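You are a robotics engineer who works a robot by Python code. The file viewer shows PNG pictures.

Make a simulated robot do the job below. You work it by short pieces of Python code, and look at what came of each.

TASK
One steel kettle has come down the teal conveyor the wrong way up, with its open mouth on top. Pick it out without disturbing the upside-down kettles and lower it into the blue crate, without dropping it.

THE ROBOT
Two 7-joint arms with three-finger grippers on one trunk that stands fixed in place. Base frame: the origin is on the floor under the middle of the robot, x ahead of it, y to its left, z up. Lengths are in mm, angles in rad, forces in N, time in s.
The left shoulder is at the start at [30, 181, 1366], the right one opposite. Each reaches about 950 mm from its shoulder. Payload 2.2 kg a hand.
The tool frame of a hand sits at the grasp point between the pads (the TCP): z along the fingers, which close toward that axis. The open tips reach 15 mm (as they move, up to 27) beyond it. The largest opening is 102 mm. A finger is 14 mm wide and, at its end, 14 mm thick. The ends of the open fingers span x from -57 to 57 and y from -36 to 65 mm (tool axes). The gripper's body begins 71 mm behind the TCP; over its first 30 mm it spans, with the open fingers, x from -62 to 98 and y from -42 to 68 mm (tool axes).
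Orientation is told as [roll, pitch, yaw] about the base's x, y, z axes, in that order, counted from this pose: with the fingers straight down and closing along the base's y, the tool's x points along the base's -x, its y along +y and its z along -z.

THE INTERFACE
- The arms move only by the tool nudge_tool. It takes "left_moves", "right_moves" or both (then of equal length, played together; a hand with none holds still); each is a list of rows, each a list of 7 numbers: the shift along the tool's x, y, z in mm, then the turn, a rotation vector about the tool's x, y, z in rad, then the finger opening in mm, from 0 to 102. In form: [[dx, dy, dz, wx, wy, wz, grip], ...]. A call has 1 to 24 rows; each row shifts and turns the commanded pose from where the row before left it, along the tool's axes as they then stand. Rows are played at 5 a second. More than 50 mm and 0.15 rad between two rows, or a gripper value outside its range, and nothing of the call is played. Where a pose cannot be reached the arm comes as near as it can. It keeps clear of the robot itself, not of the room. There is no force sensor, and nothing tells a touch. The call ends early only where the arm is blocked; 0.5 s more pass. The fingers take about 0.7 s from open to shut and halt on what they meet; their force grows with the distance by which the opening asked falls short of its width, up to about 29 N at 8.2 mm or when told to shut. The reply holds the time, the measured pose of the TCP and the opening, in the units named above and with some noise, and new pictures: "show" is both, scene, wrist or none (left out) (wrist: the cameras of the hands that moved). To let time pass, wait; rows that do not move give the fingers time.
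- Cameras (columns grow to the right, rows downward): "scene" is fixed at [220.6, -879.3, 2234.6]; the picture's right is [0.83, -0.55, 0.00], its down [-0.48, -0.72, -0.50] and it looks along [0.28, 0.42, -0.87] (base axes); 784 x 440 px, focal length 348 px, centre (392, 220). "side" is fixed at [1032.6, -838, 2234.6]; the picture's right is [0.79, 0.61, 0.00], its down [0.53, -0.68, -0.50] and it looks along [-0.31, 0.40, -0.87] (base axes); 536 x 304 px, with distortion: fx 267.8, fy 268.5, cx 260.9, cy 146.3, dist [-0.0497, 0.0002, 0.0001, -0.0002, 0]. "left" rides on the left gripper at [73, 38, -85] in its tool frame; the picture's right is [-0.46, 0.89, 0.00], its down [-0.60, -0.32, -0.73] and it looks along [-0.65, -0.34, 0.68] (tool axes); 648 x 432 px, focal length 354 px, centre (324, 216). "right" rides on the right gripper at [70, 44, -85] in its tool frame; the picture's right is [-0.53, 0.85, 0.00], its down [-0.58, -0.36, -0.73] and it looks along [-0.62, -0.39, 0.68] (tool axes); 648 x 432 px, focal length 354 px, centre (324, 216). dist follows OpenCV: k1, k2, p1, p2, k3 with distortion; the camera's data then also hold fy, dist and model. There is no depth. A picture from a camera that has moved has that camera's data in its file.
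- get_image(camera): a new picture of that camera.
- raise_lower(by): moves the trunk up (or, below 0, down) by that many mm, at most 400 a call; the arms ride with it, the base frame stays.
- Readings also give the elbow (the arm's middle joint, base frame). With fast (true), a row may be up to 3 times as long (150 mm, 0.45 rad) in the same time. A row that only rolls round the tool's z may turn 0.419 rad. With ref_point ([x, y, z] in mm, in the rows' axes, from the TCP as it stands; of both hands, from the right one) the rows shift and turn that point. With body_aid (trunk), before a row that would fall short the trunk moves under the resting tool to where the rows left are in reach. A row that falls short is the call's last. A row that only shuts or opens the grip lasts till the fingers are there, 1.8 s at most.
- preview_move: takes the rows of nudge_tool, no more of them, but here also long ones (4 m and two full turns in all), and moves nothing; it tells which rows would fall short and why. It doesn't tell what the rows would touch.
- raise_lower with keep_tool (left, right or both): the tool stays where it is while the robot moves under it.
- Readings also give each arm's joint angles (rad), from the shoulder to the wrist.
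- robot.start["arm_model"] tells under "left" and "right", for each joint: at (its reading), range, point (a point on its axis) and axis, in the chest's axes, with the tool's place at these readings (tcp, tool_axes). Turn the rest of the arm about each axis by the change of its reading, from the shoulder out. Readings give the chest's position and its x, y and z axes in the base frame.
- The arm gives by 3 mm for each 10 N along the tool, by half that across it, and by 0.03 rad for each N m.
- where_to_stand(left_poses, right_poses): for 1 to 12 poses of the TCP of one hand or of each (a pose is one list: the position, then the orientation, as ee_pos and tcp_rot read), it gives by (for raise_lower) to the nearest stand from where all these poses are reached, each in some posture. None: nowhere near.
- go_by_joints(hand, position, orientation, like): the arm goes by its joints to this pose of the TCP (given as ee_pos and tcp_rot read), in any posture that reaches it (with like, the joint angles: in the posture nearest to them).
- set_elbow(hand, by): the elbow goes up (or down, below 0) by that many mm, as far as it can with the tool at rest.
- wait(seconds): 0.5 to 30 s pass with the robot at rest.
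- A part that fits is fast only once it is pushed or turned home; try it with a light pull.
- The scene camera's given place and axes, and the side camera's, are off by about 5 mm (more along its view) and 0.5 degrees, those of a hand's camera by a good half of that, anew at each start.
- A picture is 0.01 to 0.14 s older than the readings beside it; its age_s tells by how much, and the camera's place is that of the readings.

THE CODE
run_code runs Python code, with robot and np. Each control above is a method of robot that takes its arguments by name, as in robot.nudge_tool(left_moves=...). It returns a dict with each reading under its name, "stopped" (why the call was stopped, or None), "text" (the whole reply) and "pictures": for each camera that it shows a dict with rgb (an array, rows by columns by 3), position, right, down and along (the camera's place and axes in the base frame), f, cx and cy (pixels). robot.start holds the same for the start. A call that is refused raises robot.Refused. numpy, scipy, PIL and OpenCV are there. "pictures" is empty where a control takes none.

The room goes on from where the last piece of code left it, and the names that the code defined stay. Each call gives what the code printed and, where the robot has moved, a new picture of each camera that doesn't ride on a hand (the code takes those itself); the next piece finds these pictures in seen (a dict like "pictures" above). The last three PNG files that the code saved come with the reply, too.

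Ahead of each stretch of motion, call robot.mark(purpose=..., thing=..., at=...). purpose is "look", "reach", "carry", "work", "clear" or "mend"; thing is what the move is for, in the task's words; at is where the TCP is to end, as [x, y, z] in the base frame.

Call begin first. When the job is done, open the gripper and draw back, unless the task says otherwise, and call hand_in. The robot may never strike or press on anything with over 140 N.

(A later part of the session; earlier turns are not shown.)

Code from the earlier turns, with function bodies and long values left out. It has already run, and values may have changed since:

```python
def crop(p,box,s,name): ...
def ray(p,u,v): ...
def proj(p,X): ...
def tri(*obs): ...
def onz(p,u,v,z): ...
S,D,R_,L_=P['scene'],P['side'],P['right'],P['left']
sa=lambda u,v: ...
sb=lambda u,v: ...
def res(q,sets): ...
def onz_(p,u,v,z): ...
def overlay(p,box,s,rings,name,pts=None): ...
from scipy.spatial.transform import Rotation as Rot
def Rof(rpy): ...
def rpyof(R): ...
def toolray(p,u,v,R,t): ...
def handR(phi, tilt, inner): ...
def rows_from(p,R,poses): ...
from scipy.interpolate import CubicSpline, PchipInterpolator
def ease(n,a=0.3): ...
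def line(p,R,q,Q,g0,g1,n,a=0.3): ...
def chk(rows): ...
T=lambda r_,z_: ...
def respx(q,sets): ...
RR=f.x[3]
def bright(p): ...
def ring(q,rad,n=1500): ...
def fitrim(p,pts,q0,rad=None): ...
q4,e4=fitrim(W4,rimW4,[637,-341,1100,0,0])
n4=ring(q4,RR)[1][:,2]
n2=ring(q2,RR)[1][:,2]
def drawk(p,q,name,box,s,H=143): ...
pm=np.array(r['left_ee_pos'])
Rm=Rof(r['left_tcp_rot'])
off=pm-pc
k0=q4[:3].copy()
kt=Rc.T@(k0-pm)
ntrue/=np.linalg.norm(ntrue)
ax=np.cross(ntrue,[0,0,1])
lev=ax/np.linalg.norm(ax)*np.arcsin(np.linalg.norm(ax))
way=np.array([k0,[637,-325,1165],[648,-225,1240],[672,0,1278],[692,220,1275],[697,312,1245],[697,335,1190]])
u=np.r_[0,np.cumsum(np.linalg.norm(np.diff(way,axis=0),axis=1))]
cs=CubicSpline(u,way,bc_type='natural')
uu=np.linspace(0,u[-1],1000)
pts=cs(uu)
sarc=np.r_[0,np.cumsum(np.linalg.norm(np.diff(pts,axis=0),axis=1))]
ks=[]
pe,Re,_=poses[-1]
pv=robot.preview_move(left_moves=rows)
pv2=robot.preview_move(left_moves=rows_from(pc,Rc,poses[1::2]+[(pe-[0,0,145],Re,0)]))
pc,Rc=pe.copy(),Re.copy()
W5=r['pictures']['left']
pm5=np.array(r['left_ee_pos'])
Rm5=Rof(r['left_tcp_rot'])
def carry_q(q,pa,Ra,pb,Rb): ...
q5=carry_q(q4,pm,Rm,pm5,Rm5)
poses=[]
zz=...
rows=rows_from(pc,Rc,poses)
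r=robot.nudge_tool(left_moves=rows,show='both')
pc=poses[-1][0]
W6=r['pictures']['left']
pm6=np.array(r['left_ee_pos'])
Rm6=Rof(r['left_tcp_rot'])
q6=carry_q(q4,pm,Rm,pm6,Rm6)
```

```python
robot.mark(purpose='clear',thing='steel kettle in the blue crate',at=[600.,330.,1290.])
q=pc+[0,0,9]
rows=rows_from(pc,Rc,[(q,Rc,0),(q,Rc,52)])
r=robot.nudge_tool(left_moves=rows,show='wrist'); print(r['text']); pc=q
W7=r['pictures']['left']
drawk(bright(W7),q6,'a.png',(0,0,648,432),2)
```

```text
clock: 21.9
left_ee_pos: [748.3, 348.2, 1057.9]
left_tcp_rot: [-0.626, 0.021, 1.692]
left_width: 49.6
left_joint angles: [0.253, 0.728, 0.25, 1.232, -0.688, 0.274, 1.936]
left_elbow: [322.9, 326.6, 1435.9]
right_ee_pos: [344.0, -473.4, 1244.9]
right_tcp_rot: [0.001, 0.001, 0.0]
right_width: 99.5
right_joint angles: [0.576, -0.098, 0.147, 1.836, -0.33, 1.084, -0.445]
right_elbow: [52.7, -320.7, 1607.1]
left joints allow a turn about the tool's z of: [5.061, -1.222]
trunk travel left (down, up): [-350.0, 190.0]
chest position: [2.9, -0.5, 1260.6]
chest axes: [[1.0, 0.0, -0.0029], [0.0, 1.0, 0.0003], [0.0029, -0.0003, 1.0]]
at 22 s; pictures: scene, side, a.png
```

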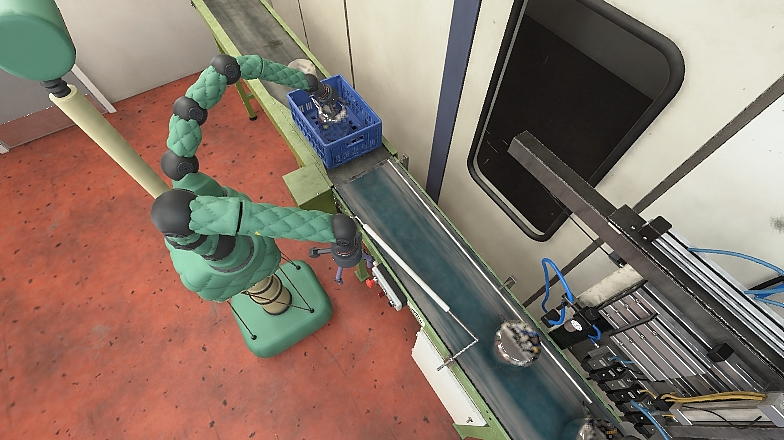

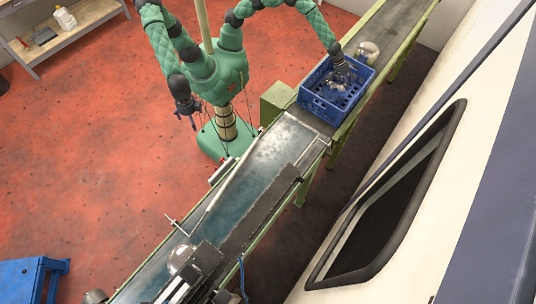

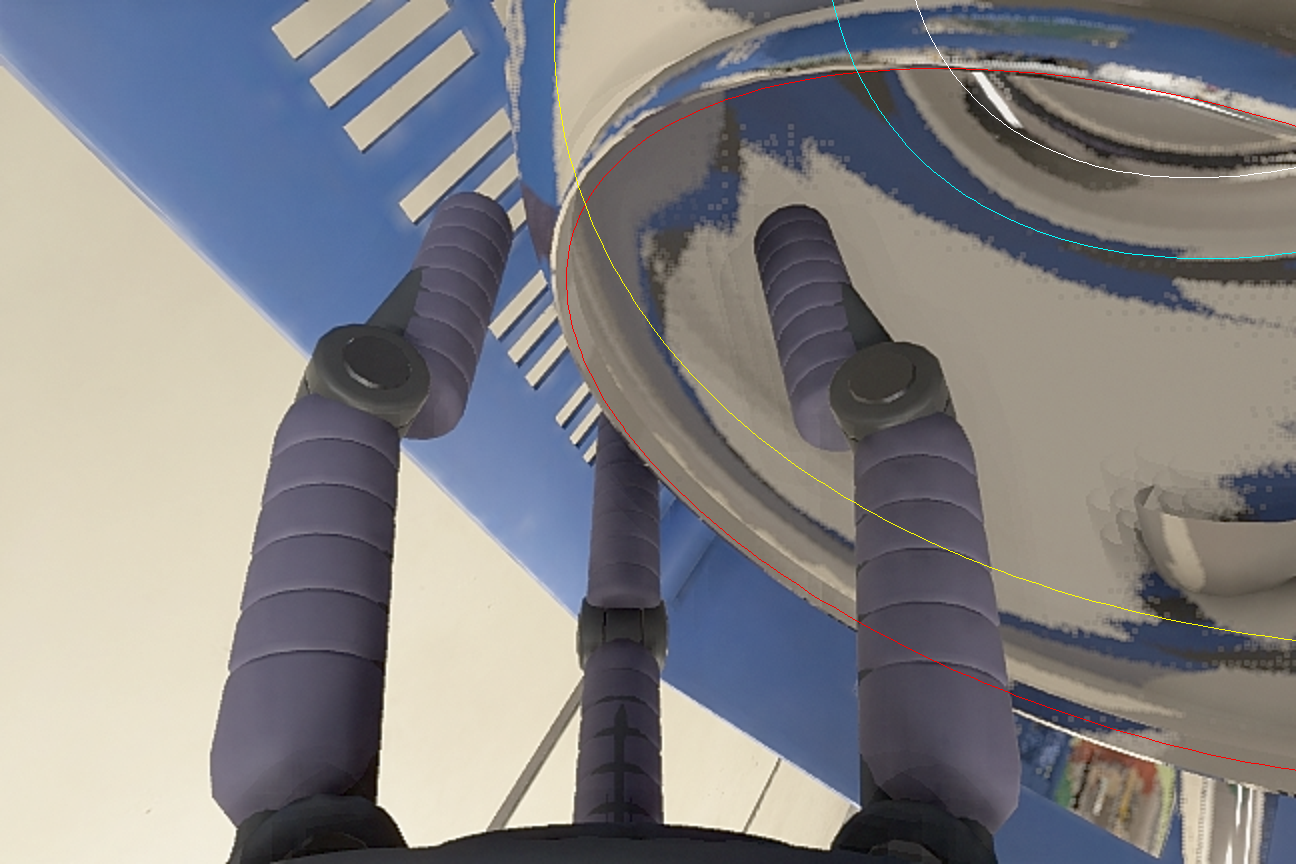

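```python
poses=[]
for s in ease(10,0.35):
    dist=250*s; up=max(0,dist-90)**2/160**2*35
    poses.append((pc-Rc[:,2]*dist+[0,0,up],Rc,52 if dist<115 else min(100,52+(dist-115)*0.5)))
rows=rows_from(pc,Rc,poses); print(chk(rows),poses[-1][0])
pv=robot.preview_move(left_moves=rows); print(pv['text'])
if 'every row' in pv['text']:
    robot.mark(purpose='clear',thing='steel kettle in the blue crate',at=[float(a) for a in poses[-1][0]])
    r=robot.nudge_tool(left_moves=rows,show='both'); print(r['text']); pc=poses[-1][0]
    S8=r['pictures']['scene']; D8=robot.get_image(camera='side')['pictures']['side']
    crop(S8,(270,50,400,180),8,'a.png'); crop(D8,(285,25,390,135),9,'b.png')
    both=np.hstack([S['rgb'][290:440,470:640],S8['rgb'][290:440,470:640]]); crop(both,(0,0,340,150),4,'c.png')
```

```text
(10, np.float64(39.9), np.float64(0.0)) [ 604.72496549  332.27316506 1292.89314013]
every row is in reach
clock: 24.3
left_ee_pos: [602.8, 331.9, 1294.8]
left_tcp_rot: [-0.628, 0.017, 1.696]
left_width: 98.2
left_joint angles: [0.126, 0.08, 0.222, 1.672, -0.529, 0.531, 1.833]
left_elbow: [136.7, 313.7, 1588.9]
right_ee_pos: [344.2, -473.5, 1244.8]
right_tcp_rot: [0.001, 0.001, 0.0]
right_width: 99.5
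right_joint angles: [0.574, -0.094, 0.147, 1.833, -0.332, 1.084, -0.443]
right_elbow: [55.7, -323.3, 1606.4]
left joints allow a turn about the tool's z of: [4.712, -1.222]
trunk travel left (down, up): [-350.0, 190.0]
chest position: [3.9, -1.4, 1260.6]
chest axes: [[1.0, 0.0, -0.0023], [0.0, 1.0, 0.0003], [0.0023, -0.0003, 1.0]]
at 24 s; pictures: scene, side, a.png, b.png, c.png
```

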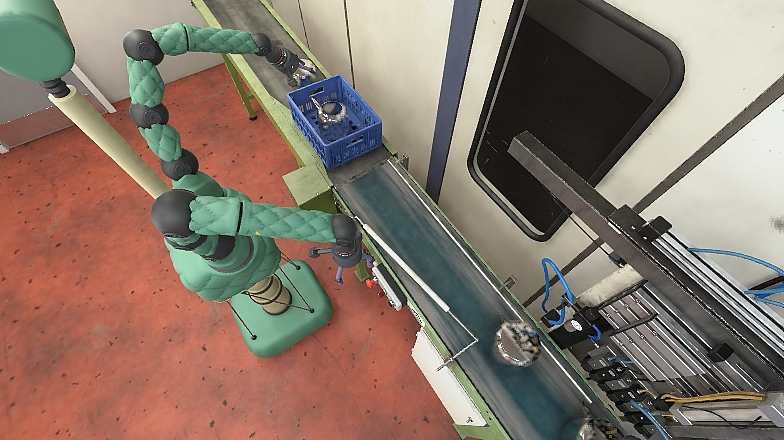

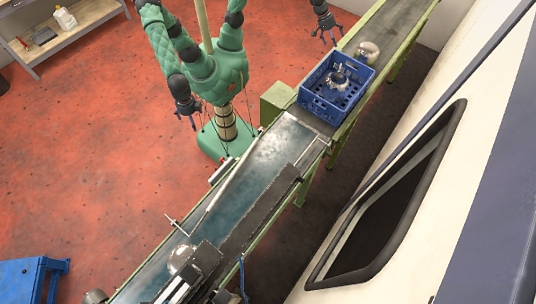

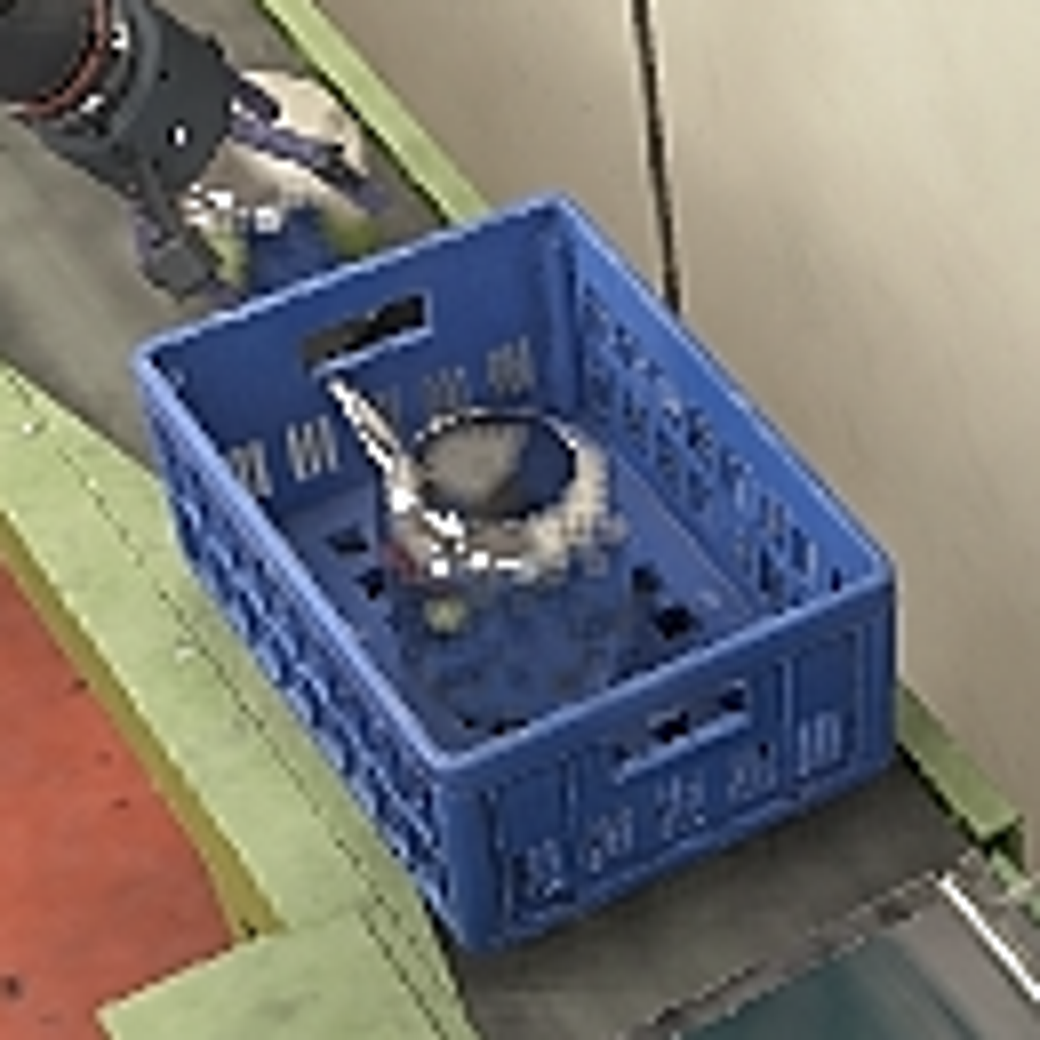

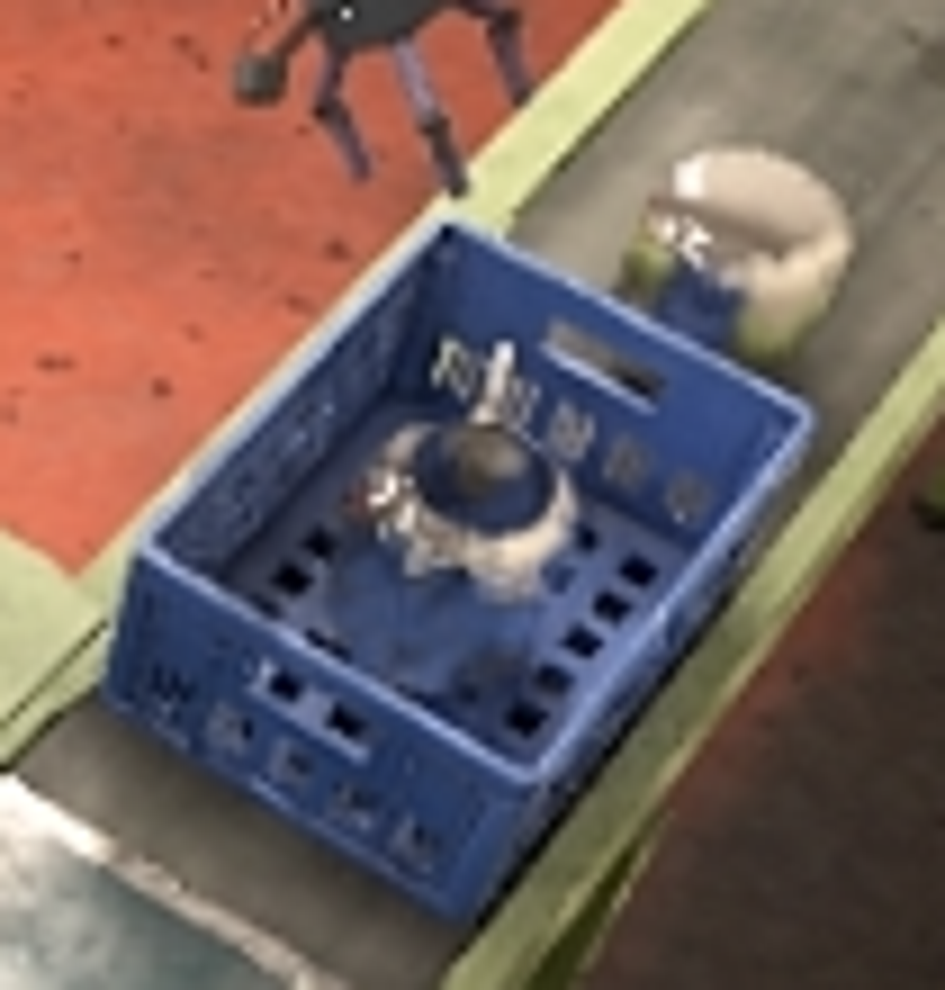

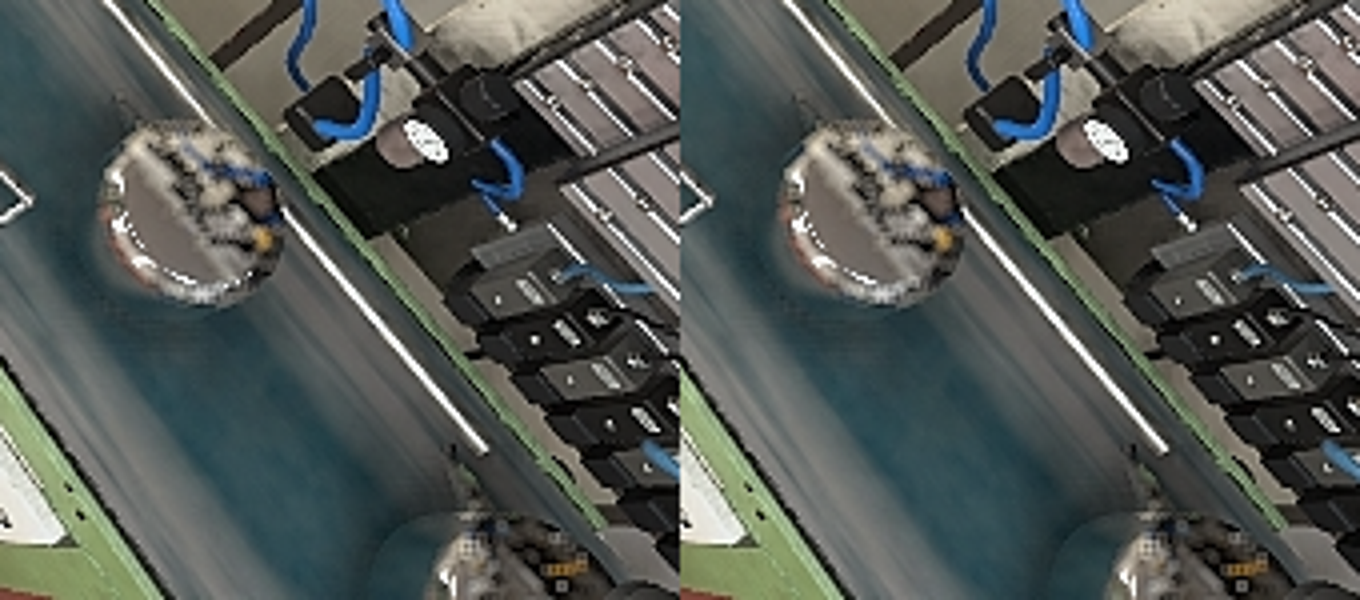

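Request:
hand_in()

```text
Handed in.
```

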